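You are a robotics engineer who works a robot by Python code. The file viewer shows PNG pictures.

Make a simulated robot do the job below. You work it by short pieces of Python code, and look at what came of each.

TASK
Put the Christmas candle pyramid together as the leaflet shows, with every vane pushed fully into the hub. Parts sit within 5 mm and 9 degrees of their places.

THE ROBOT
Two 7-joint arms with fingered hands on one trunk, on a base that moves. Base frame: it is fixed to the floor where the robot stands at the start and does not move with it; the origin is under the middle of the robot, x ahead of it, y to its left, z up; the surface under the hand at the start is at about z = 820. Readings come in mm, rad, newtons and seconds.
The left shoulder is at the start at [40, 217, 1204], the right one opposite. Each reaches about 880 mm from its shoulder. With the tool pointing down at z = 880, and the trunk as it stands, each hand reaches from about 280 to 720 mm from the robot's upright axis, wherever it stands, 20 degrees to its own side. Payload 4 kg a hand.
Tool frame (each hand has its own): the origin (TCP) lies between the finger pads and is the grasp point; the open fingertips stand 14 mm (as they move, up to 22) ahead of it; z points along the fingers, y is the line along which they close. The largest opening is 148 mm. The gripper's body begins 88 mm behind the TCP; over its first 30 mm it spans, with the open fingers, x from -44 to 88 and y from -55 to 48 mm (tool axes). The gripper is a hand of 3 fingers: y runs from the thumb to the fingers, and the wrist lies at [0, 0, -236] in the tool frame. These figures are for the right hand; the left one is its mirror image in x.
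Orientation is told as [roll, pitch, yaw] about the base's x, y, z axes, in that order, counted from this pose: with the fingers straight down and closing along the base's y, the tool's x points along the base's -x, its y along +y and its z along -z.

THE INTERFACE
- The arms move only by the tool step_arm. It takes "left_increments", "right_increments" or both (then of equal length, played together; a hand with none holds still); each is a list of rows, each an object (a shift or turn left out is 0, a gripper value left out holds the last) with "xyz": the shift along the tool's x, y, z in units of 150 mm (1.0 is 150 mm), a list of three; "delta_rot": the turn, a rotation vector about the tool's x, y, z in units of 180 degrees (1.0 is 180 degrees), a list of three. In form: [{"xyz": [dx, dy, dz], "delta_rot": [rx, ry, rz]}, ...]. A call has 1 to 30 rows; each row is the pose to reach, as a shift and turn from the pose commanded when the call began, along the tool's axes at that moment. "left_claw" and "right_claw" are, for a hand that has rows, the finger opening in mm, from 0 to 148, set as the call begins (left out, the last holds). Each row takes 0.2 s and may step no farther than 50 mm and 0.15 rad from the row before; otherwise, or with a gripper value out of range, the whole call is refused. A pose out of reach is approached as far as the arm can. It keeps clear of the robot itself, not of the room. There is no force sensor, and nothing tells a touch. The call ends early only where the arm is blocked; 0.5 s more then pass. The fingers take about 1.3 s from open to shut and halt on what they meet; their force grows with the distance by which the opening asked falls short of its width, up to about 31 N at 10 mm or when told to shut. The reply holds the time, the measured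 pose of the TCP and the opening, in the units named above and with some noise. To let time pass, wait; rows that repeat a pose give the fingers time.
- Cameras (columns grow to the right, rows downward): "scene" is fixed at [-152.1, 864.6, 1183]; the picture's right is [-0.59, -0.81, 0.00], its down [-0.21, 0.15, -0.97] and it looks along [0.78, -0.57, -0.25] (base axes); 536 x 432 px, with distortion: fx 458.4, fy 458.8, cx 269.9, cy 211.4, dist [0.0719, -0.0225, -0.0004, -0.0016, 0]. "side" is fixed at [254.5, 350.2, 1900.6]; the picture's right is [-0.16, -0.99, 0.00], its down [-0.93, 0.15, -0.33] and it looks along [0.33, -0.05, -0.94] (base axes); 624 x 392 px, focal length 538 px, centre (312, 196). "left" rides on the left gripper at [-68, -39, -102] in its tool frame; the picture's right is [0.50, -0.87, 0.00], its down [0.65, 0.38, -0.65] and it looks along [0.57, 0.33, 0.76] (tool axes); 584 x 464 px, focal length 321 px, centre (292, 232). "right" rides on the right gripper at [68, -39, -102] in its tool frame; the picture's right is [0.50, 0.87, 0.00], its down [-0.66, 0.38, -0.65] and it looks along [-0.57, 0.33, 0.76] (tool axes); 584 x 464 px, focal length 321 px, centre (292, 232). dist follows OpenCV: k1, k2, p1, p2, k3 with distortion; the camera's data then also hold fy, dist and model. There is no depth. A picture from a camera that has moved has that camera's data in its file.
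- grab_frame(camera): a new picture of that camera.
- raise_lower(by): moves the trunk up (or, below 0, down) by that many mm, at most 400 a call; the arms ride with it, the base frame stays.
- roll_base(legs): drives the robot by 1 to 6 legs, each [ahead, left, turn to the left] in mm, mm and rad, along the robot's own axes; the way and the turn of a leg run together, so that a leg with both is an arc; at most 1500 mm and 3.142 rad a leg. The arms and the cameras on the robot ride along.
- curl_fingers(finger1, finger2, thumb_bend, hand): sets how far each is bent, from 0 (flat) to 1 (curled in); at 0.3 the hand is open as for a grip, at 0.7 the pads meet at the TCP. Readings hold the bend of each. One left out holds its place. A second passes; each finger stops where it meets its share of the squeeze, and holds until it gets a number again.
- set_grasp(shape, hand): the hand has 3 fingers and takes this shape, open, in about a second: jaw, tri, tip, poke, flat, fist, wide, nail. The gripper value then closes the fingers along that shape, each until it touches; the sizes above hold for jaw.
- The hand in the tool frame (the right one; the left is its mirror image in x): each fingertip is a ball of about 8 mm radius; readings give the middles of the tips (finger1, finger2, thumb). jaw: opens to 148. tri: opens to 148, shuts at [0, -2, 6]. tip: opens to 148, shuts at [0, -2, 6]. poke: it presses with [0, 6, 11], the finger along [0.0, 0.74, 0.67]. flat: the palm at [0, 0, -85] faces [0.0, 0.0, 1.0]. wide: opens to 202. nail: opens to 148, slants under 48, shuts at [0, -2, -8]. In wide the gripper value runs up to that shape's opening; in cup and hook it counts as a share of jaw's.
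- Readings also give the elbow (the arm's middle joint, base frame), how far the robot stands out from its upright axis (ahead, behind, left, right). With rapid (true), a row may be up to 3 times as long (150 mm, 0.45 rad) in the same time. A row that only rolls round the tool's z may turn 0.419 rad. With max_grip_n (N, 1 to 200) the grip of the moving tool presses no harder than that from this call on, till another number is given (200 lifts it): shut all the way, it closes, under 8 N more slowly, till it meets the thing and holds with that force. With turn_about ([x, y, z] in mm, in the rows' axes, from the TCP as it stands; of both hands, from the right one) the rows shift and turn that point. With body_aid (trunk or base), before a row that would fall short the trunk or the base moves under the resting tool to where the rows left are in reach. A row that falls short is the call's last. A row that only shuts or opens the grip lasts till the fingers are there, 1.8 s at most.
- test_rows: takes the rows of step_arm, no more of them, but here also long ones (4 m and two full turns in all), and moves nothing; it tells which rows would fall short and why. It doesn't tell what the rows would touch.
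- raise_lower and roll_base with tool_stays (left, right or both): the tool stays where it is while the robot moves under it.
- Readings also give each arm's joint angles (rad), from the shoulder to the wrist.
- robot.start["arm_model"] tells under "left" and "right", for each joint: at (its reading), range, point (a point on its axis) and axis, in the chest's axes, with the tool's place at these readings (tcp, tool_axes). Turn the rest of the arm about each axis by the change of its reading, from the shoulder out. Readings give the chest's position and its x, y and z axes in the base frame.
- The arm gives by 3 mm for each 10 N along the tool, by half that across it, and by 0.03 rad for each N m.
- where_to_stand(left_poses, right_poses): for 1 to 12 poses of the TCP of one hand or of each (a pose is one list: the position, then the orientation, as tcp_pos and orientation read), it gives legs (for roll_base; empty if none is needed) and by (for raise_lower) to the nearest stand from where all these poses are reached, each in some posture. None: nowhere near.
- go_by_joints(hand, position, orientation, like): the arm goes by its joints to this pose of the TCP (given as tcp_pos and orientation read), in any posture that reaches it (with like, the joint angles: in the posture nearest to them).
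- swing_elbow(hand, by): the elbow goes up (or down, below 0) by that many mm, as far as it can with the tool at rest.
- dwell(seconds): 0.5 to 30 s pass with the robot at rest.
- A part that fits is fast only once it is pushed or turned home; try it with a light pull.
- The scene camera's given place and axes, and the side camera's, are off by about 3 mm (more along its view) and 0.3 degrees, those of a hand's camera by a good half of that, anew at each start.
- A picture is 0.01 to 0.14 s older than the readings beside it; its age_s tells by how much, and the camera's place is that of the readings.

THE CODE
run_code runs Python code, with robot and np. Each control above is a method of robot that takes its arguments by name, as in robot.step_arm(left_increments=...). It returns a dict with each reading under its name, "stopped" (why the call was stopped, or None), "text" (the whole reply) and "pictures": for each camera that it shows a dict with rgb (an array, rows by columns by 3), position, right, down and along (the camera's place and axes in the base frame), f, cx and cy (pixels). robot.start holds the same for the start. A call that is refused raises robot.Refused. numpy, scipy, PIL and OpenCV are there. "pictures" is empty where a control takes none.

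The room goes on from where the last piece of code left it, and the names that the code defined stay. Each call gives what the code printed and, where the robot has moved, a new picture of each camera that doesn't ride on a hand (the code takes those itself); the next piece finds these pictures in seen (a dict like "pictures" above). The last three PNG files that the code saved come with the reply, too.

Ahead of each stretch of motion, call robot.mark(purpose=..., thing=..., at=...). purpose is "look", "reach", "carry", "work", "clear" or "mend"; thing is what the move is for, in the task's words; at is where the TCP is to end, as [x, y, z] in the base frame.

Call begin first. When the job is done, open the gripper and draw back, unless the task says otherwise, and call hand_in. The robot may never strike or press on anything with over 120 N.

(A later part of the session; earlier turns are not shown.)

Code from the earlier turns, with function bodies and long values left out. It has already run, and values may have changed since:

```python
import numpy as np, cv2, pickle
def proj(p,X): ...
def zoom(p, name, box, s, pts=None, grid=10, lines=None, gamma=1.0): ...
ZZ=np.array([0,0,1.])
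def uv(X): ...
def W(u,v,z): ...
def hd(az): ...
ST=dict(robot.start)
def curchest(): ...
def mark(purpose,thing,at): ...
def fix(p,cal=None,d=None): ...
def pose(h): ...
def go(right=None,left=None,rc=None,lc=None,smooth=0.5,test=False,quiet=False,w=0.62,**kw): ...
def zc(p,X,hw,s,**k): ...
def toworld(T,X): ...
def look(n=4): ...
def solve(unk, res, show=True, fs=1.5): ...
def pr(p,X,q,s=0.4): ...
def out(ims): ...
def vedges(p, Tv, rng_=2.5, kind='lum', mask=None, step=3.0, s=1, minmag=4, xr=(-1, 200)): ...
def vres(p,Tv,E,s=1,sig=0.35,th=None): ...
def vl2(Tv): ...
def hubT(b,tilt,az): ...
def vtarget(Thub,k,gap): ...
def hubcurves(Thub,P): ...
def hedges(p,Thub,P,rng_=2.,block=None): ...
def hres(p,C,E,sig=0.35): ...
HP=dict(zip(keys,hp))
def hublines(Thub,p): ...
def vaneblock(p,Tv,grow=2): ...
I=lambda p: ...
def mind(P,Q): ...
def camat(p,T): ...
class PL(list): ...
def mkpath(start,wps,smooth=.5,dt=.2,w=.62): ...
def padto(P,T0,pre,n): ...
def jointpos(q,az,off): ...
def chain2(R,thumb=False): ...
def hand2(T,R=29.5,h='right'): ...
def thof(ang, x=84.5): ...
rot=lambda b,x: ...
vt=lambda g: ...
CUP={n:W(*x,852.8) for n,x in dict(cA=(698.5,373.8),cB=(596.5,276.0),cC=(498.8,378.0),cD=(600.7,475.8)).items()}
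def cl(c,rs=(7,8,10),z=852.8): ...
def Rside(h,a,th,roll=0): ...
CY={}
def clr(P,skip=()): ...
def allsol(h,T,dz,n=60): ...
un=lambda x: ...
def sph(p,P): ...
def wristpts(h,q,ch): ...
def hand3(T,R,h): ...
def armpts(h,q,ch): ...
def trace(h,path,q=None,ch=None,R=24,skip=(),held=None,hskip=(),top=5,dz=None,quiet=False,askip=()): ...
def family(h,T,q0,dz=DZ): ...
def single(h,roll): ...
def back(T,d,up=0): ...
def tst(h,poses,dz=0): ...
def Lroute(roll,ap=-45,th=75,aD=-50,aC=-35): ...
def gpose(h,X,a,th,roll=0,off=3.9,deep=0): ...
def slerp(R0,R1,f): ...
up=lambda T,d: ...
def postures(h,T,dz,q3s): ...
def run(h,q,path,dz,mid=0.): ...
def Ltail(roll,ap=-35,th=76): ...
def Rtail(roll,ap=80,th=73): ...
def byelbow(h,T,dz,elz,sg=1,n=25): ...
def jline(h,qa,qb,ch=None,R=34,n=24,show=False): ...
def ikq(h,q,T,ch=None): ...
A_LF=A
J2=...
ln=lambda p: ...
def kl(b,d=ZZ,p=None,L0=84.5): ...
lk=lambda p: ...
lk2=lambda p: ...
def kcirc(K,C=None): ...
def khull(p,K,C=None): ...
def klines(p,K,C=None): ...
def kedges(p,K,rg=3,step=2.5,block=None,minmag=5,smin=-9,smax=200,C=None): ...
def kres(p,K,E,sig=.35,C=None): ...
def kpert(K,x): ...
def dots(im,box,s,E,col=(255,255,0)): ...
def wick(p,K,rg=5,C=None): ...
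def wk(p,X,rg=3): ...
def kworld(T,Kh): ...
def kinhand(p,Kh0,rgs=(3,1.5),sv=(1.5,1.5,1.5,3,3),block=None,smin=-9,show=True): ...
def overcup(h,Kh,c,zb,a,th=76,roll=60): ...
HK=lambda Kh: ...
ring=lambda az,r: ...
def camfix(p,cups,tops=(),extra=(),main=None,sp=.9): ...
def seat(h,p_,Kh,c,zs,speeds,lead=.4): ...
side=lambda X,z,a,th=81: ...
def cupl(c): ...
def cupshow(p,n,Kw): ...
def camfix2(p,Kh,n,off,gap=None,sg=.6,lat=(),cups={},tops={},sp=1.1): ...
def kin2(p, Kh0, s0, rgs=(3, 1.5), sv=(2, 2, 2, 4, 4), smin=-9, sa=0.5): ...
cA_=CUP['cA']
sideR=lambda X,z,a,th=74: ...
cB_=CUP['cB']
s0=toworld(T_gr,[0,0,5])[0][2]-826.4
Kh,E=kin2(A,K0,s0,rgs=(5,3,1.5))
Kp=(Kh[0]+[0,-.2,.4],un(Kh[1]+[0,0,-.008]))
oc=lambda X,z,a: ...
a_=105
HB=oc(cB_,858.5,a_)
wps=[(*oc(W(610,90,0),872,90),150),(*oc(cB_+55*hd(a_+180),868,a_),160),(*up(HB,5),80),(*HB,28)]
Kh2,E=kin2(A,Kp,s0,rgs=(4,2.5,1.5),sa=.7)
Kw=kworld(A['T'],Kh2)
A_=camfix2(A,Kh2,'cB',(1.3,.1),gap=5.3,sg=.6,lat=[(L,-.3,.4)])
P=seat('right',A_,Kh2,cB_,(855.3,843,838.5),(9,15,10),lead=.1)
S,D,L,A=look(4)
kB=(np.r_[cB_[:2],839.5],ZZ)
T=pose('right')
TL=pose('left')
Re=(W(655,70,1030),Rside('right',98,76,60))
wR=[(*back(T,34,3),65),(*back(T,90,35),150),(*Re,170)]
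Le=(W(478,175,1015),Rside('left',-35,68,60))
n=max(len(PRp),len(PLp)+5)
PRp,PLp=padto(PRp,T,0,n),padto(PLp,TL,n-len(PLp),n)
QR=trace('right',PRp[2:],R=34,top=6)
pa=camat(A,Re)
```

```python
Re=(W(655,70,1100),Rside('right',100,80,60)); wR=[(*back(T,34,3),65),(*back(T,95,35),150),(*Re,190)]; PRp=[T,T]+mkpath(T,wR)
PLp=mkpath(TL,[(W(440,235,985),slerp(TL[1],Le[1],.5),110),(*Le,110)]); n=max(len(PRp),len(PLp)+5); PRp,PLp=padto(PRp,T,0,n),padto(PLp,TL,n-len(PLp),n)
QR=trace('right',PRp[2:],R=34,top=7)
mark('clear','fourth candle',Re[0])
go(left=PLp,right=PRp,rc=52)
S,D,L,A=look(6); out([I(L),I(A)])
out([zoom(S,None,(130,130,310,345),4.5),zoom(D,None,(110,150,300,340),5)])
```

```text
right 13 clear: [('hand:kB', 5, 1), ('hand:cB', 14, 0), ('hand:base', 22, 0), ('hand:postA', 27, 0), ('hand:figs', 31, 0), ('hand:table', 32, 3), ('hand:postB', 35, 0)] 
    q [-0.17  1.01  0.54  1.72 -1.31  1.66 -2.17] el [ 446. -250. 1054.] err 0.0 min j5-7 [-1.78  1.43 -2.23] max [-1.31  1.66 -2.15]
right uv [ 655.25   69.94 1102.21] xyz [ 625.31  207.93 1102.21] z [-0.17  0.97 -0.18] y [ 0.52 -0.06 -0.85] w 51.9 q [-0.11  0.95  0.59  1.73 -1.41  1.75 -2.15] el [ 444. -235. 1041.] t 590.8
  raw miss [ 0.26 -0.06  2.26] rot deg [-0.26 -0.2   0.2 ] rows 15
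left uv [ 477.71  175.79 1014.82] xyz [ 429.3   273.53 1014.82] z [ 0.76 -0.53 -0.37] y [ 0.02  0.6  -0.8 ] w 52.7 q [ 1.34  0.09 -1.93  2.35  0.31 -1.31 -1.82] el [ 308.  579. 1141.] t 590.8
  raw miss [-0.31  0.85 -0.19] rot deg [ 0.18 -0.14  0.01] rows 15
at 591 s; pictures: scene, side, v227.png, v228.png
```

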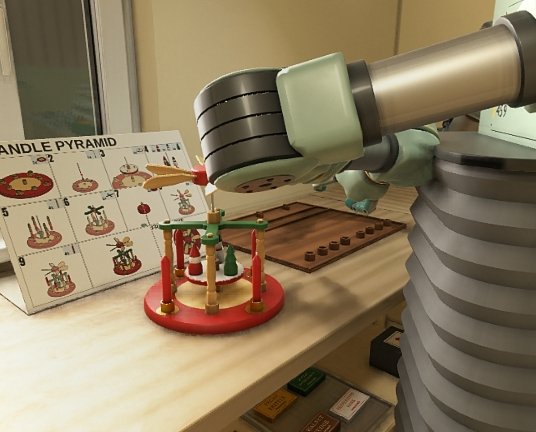

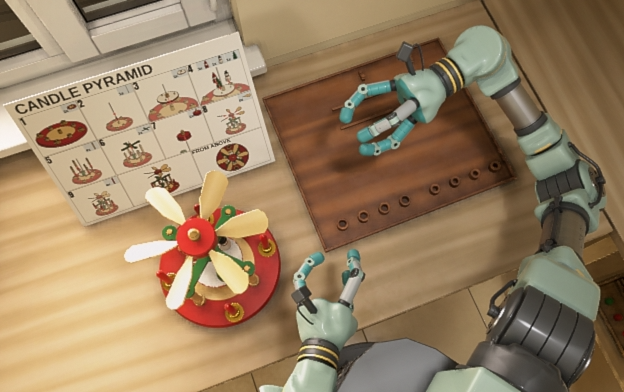

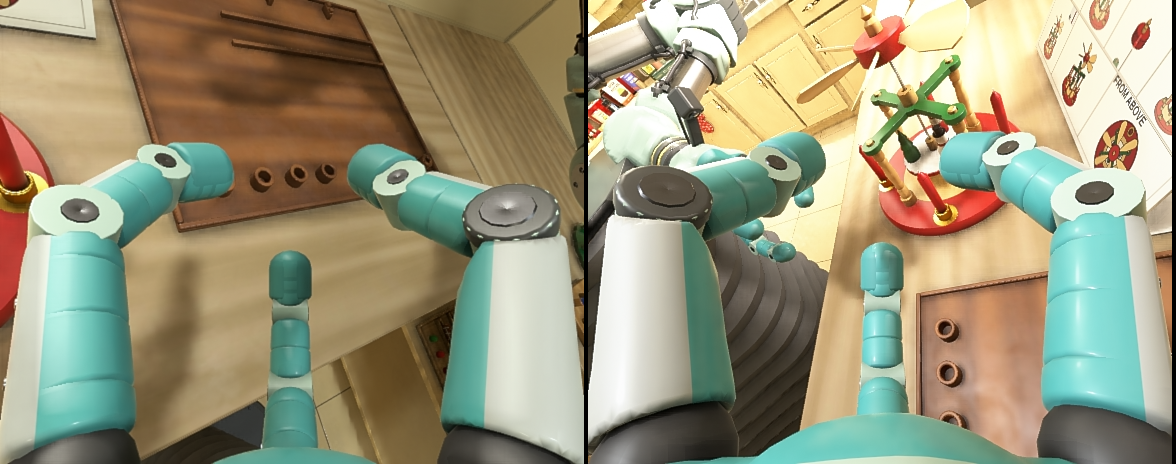

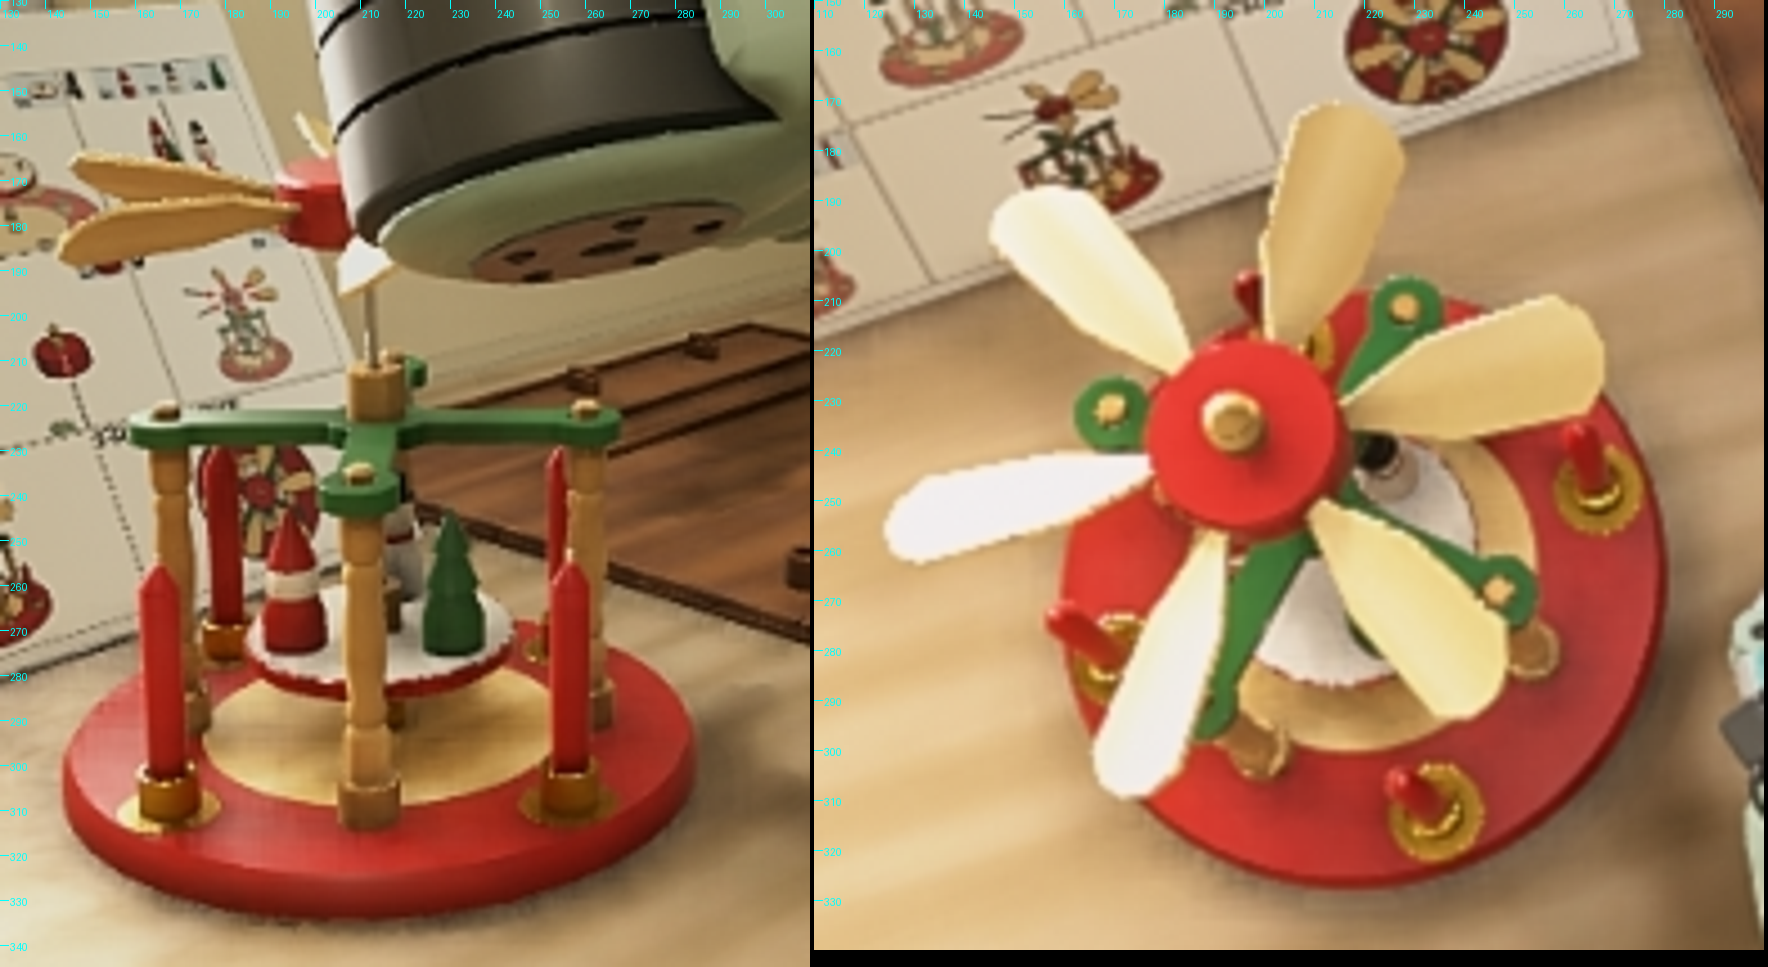

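```python
A_=fix(A,None,np.zeros(6)); xw=J2['xw'].copy(); dep=np.full(6,-19.)
for rg in (4,2.5,1.5):
    Tw=hubT(W(*xw[:3]),xw[3:5],xw[5]); Es=[]
    for j in range(6):
        Tv=vtarget(Tw,j,dep[j]); Es.append([(p,vedges(p,Tv,rg,xr=(24,200),step=2)) for p in (D,)]+([(A,vedges(A,Tv,min(rg,2.5),xr=(24,200),step=2))] if j in(0,4) else []))
    Eh=hedges(S,Tw,HP,1.2,lambda q:q[:,0]>201); Eh={n:e for n,e in Eh.items() if n=='body'}
    def res(v):
        Tw=hubT(W(*v['b']),v['t'],v['az']); return [vres(p,vtarget(Tw,j,v['dep'][j]),e,sig=.4 if p is D else .8) for j in range(6) for p,e in Es[j]]+[v['dep']-v['dep'].mean()*0+19][:0]
    v=solve(dict(b=(J2['xw'][:3],[1.5,1.5,.3]),t=(J2['xw'][3:5],[4,4]),az=(xw[5],5),dep=(np.full(6,-19.),[4]*6)),res,show=False); xw=np.r_[v['b'],v['t'],v['az']]; dep=v['dep']
print('hub',xw.round(1),'tilt deg',np.degrees(np.hypot(*xw[3:5])/100).round(1),'depths',dep.round(1),[[len(e) for p,e in E_] for E_ in Es])
Tw=hubT(W(*xw[:3]),xw[3:5],xw[5]); KS={n:(np.r_[CUP[n][:2],839.],ZZ) for n in CUP}
ln=lambda p:hublines(Tw,p)+[l for j in range(6) for l in vl2(vtarget(Tw,j,-19))[:1]]+[l for K_ in KS.values() for l in klines(p,K_)[:2]]
out([zoom(D,None,(115,160,290,335),5.5,lines=ln(D)),zoom(S,None,(135,150,295,335),5.2,lines=ln(S))])
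out([zoom(A,None,(200,0,450,245),4,lines=ln(A)),zoom(A,None,(200,0,450,245),4)])
```

```text
hub [ 600.8  377.8 1033.4    0.5    5.5  323.4] tilt deg 3.2 depths [-21.1 -18.4 -17.  -17.3 -18.  -19.5] [[45, 77], [30], [20], [26], [26, 99], [45]]
at 591 s; pictures: v229.png, v230.png
```

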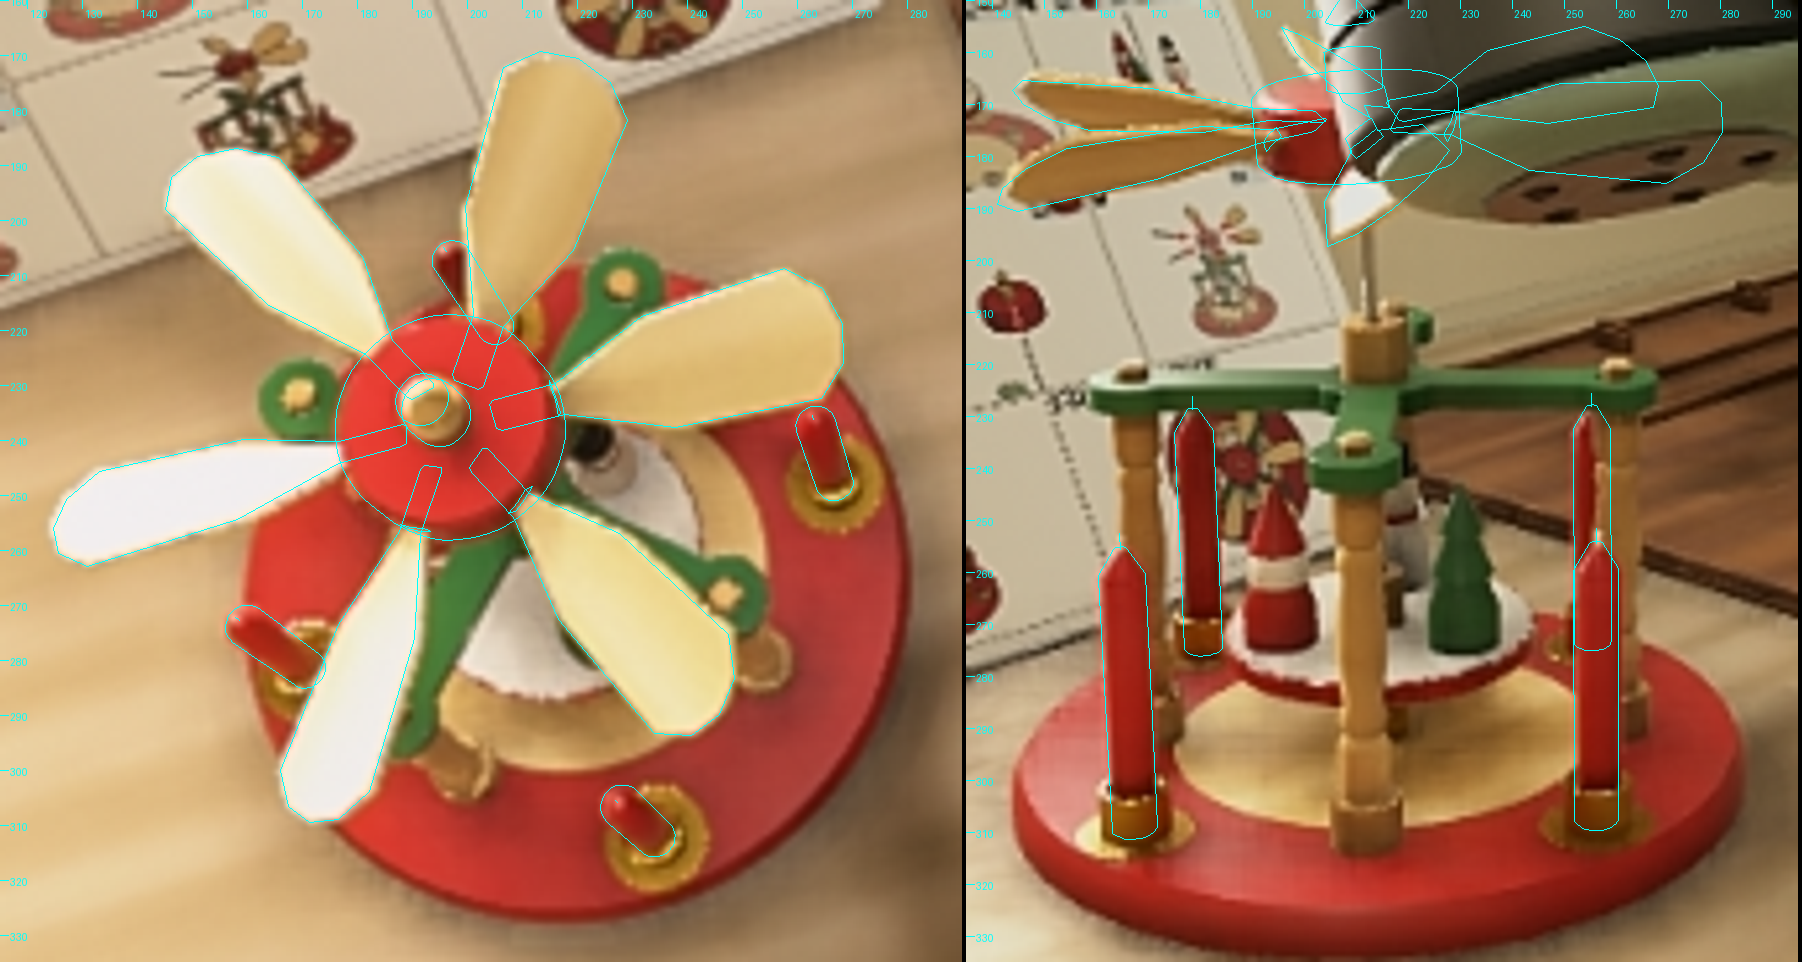

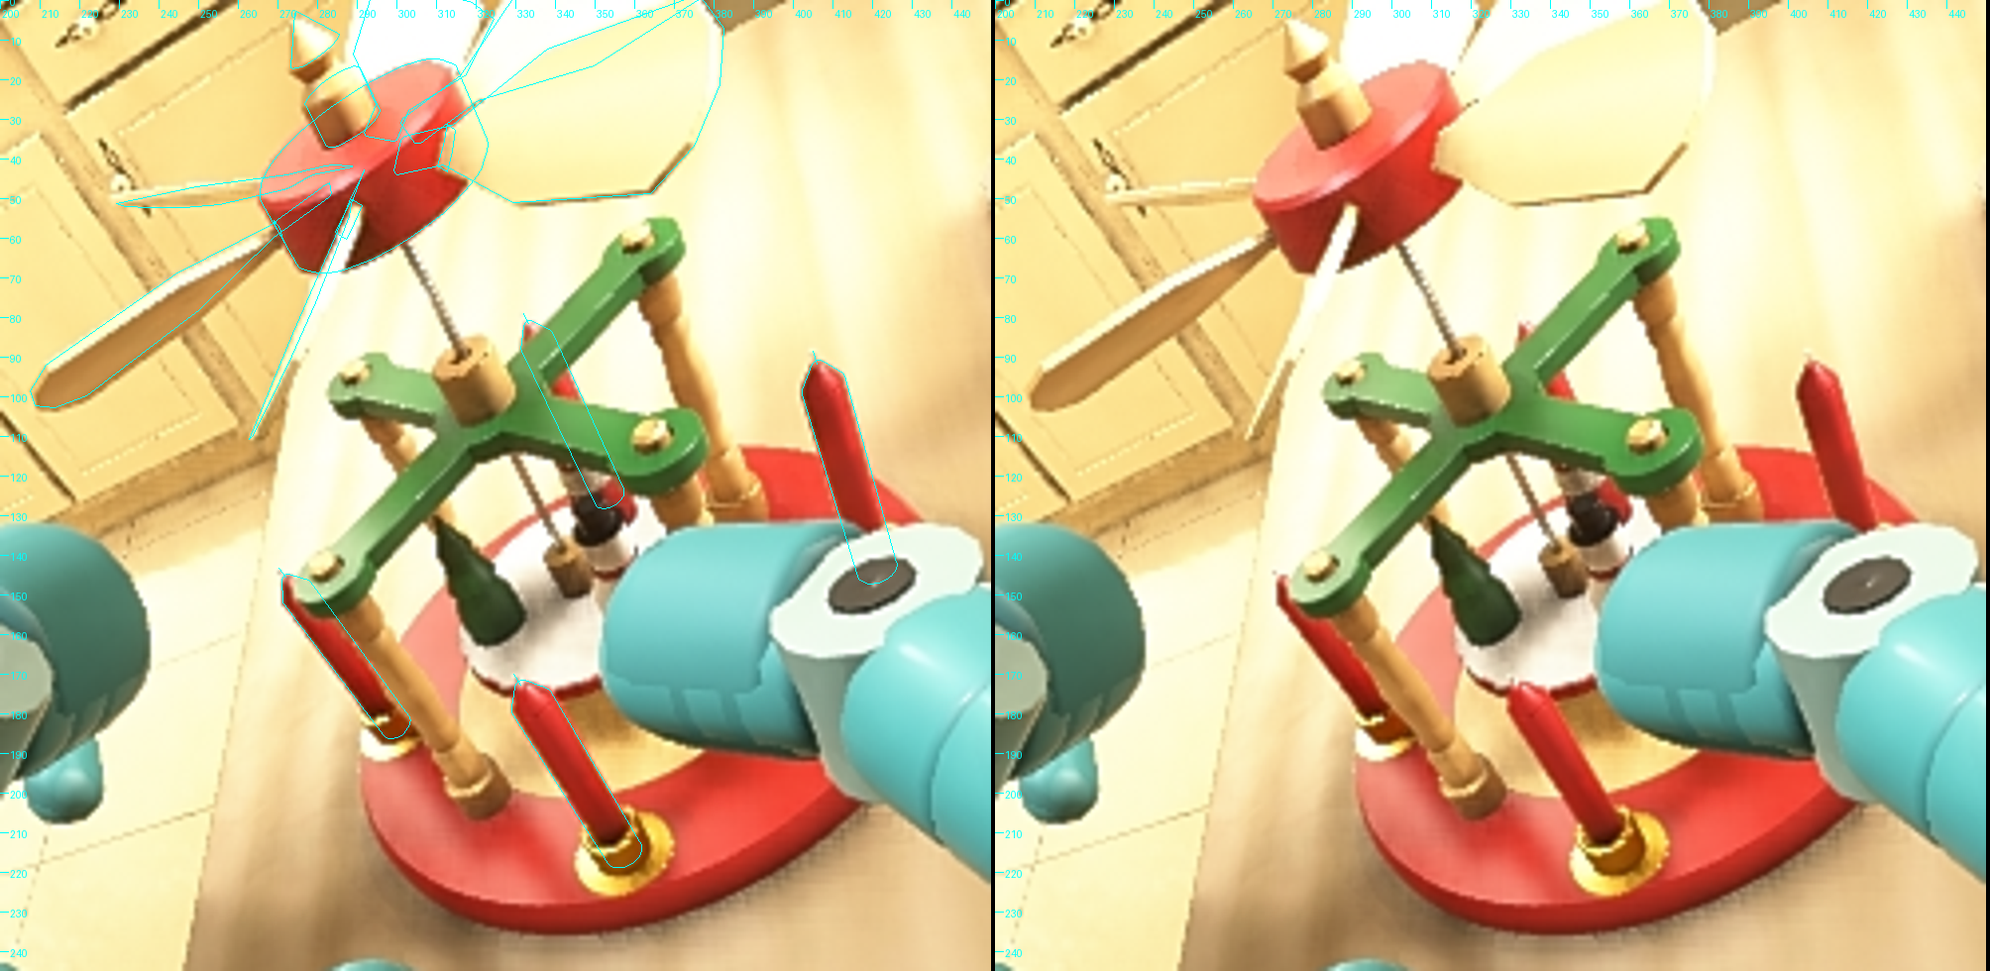

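```python
dep=np.full(6,-19.); xw=np.array([599,377,1032.7,.5,5.5,323.4])
for rg in (3,2,1.5):
    Tw=hubT(W(*xw[:3]),xw[3:5],xw[5]); Es=[vedges(D,vtarget(Tw,j,dep[j]),rg,xr=(24,200),step=1.5) for j in range(6)]
    bs=[vaneblock(D,vtarget(Tw,j,dep[j]),1) for j in range(6)]; Eh={n:e for n,e in hedges(D,Tw,HP,rg,lambda q:np.any([b(q) for b in bs],0)).items() if n in('body','stem')}
    fin=(193.3,234.2)
    def res(v):
        Tw=hubT(W(*v['b']),v['t'],v['az']); return [vres(D,vtarget(Tw,j,v['dep'][j]),Es[j],sig=.4) for j in range(6)]+[hres(D,hubcurves(Tw,HP),Eh,.25),pr(D,toworld(Tw,[0,0,36])[0],fin,.4)]
    v=solve(dict(b=([599,377,1032.7],[2,2,.3]),t=([.5,5.5],[2,2]),az=(323.4,5),dep=(np.full(6,-19.),[4]*6)),res,show=False); xw=np.r_[v['b'],v['t'],v['az']]; dep=v['dep']
print('hub',xw.round(1),'depths',dep.round(1),{n:len(e) for n,e in Eh.items()})
Tw=hubT(W(*xw[:3]),xw[3:5],xw[5])
out([zoom(D,None,(165,208,227,270),15,lines=hublines(Tw,D)+[l for j in range(6) for l in vl2(vtarget(Tw,j,-19))[:1]]),zoom(D,None,(165,208,227,270),15)])
# the leaflet's finished picture and top view, from the stored close views
out([zoom(A_LF,None,(330,0,584,200),4),zoom(A,None,(440,0,584,200),4)])
```

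```text
hub [ 600.9  378.  1032.7    0.6    3.7  323.6] depths [-20.1 -18.4 -17.5 -18.2 -18.2 -19.6] {'body': 24, 'stem': 1}
at 591 s; pictures: v231.png, v232.png
```

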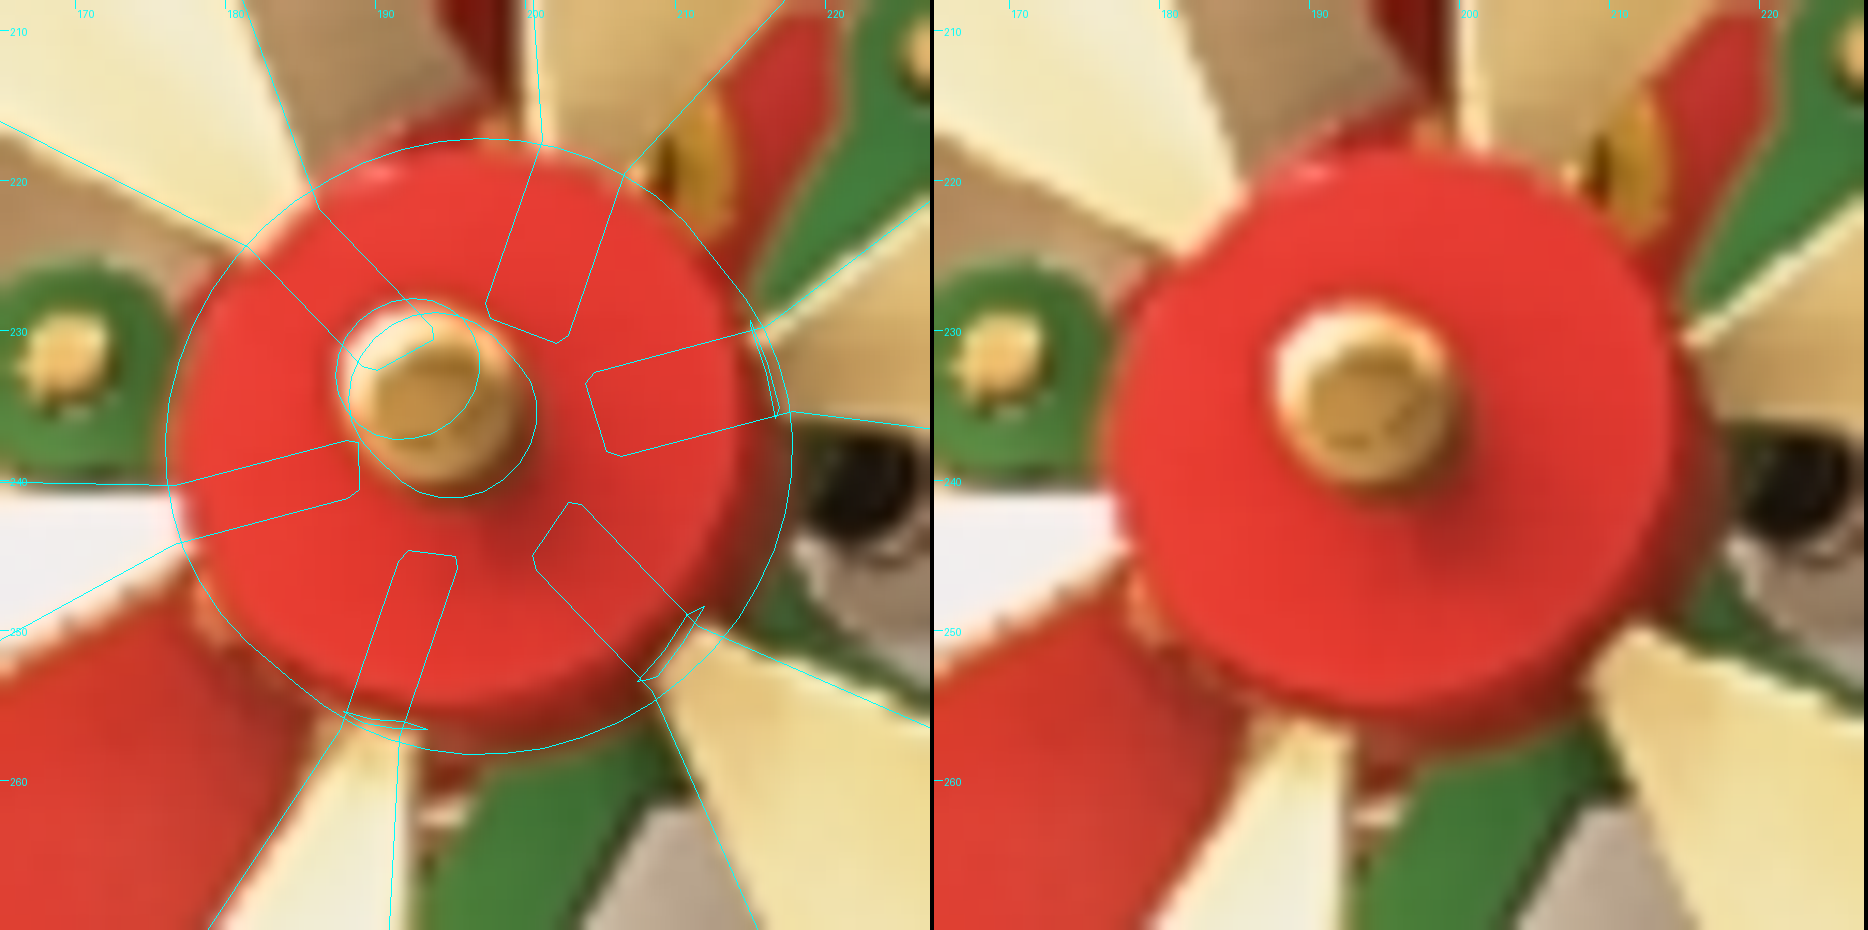

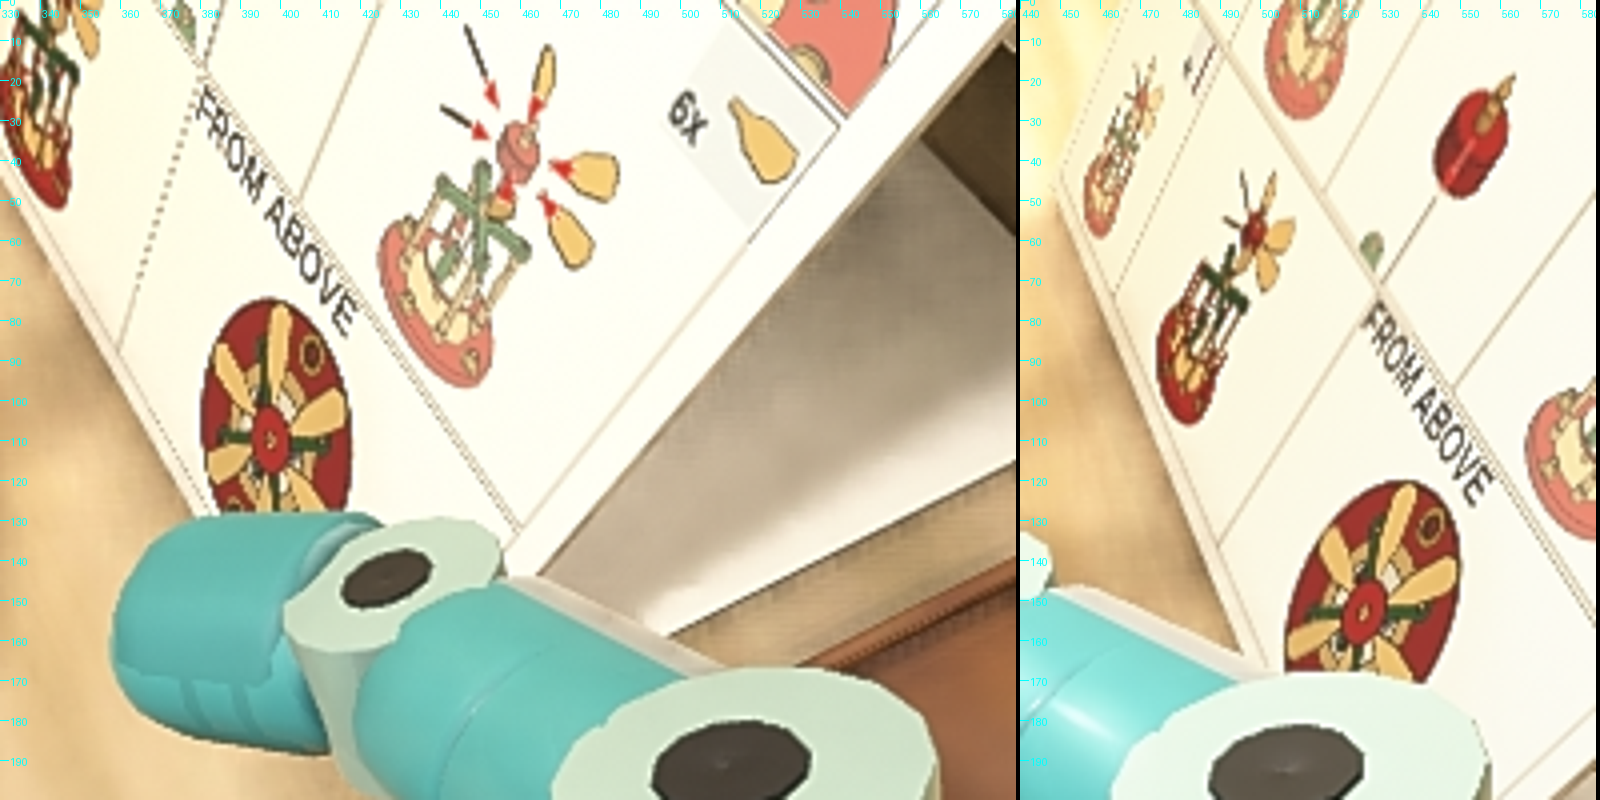

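Request:
hand_in()

```text
Handed in.
```

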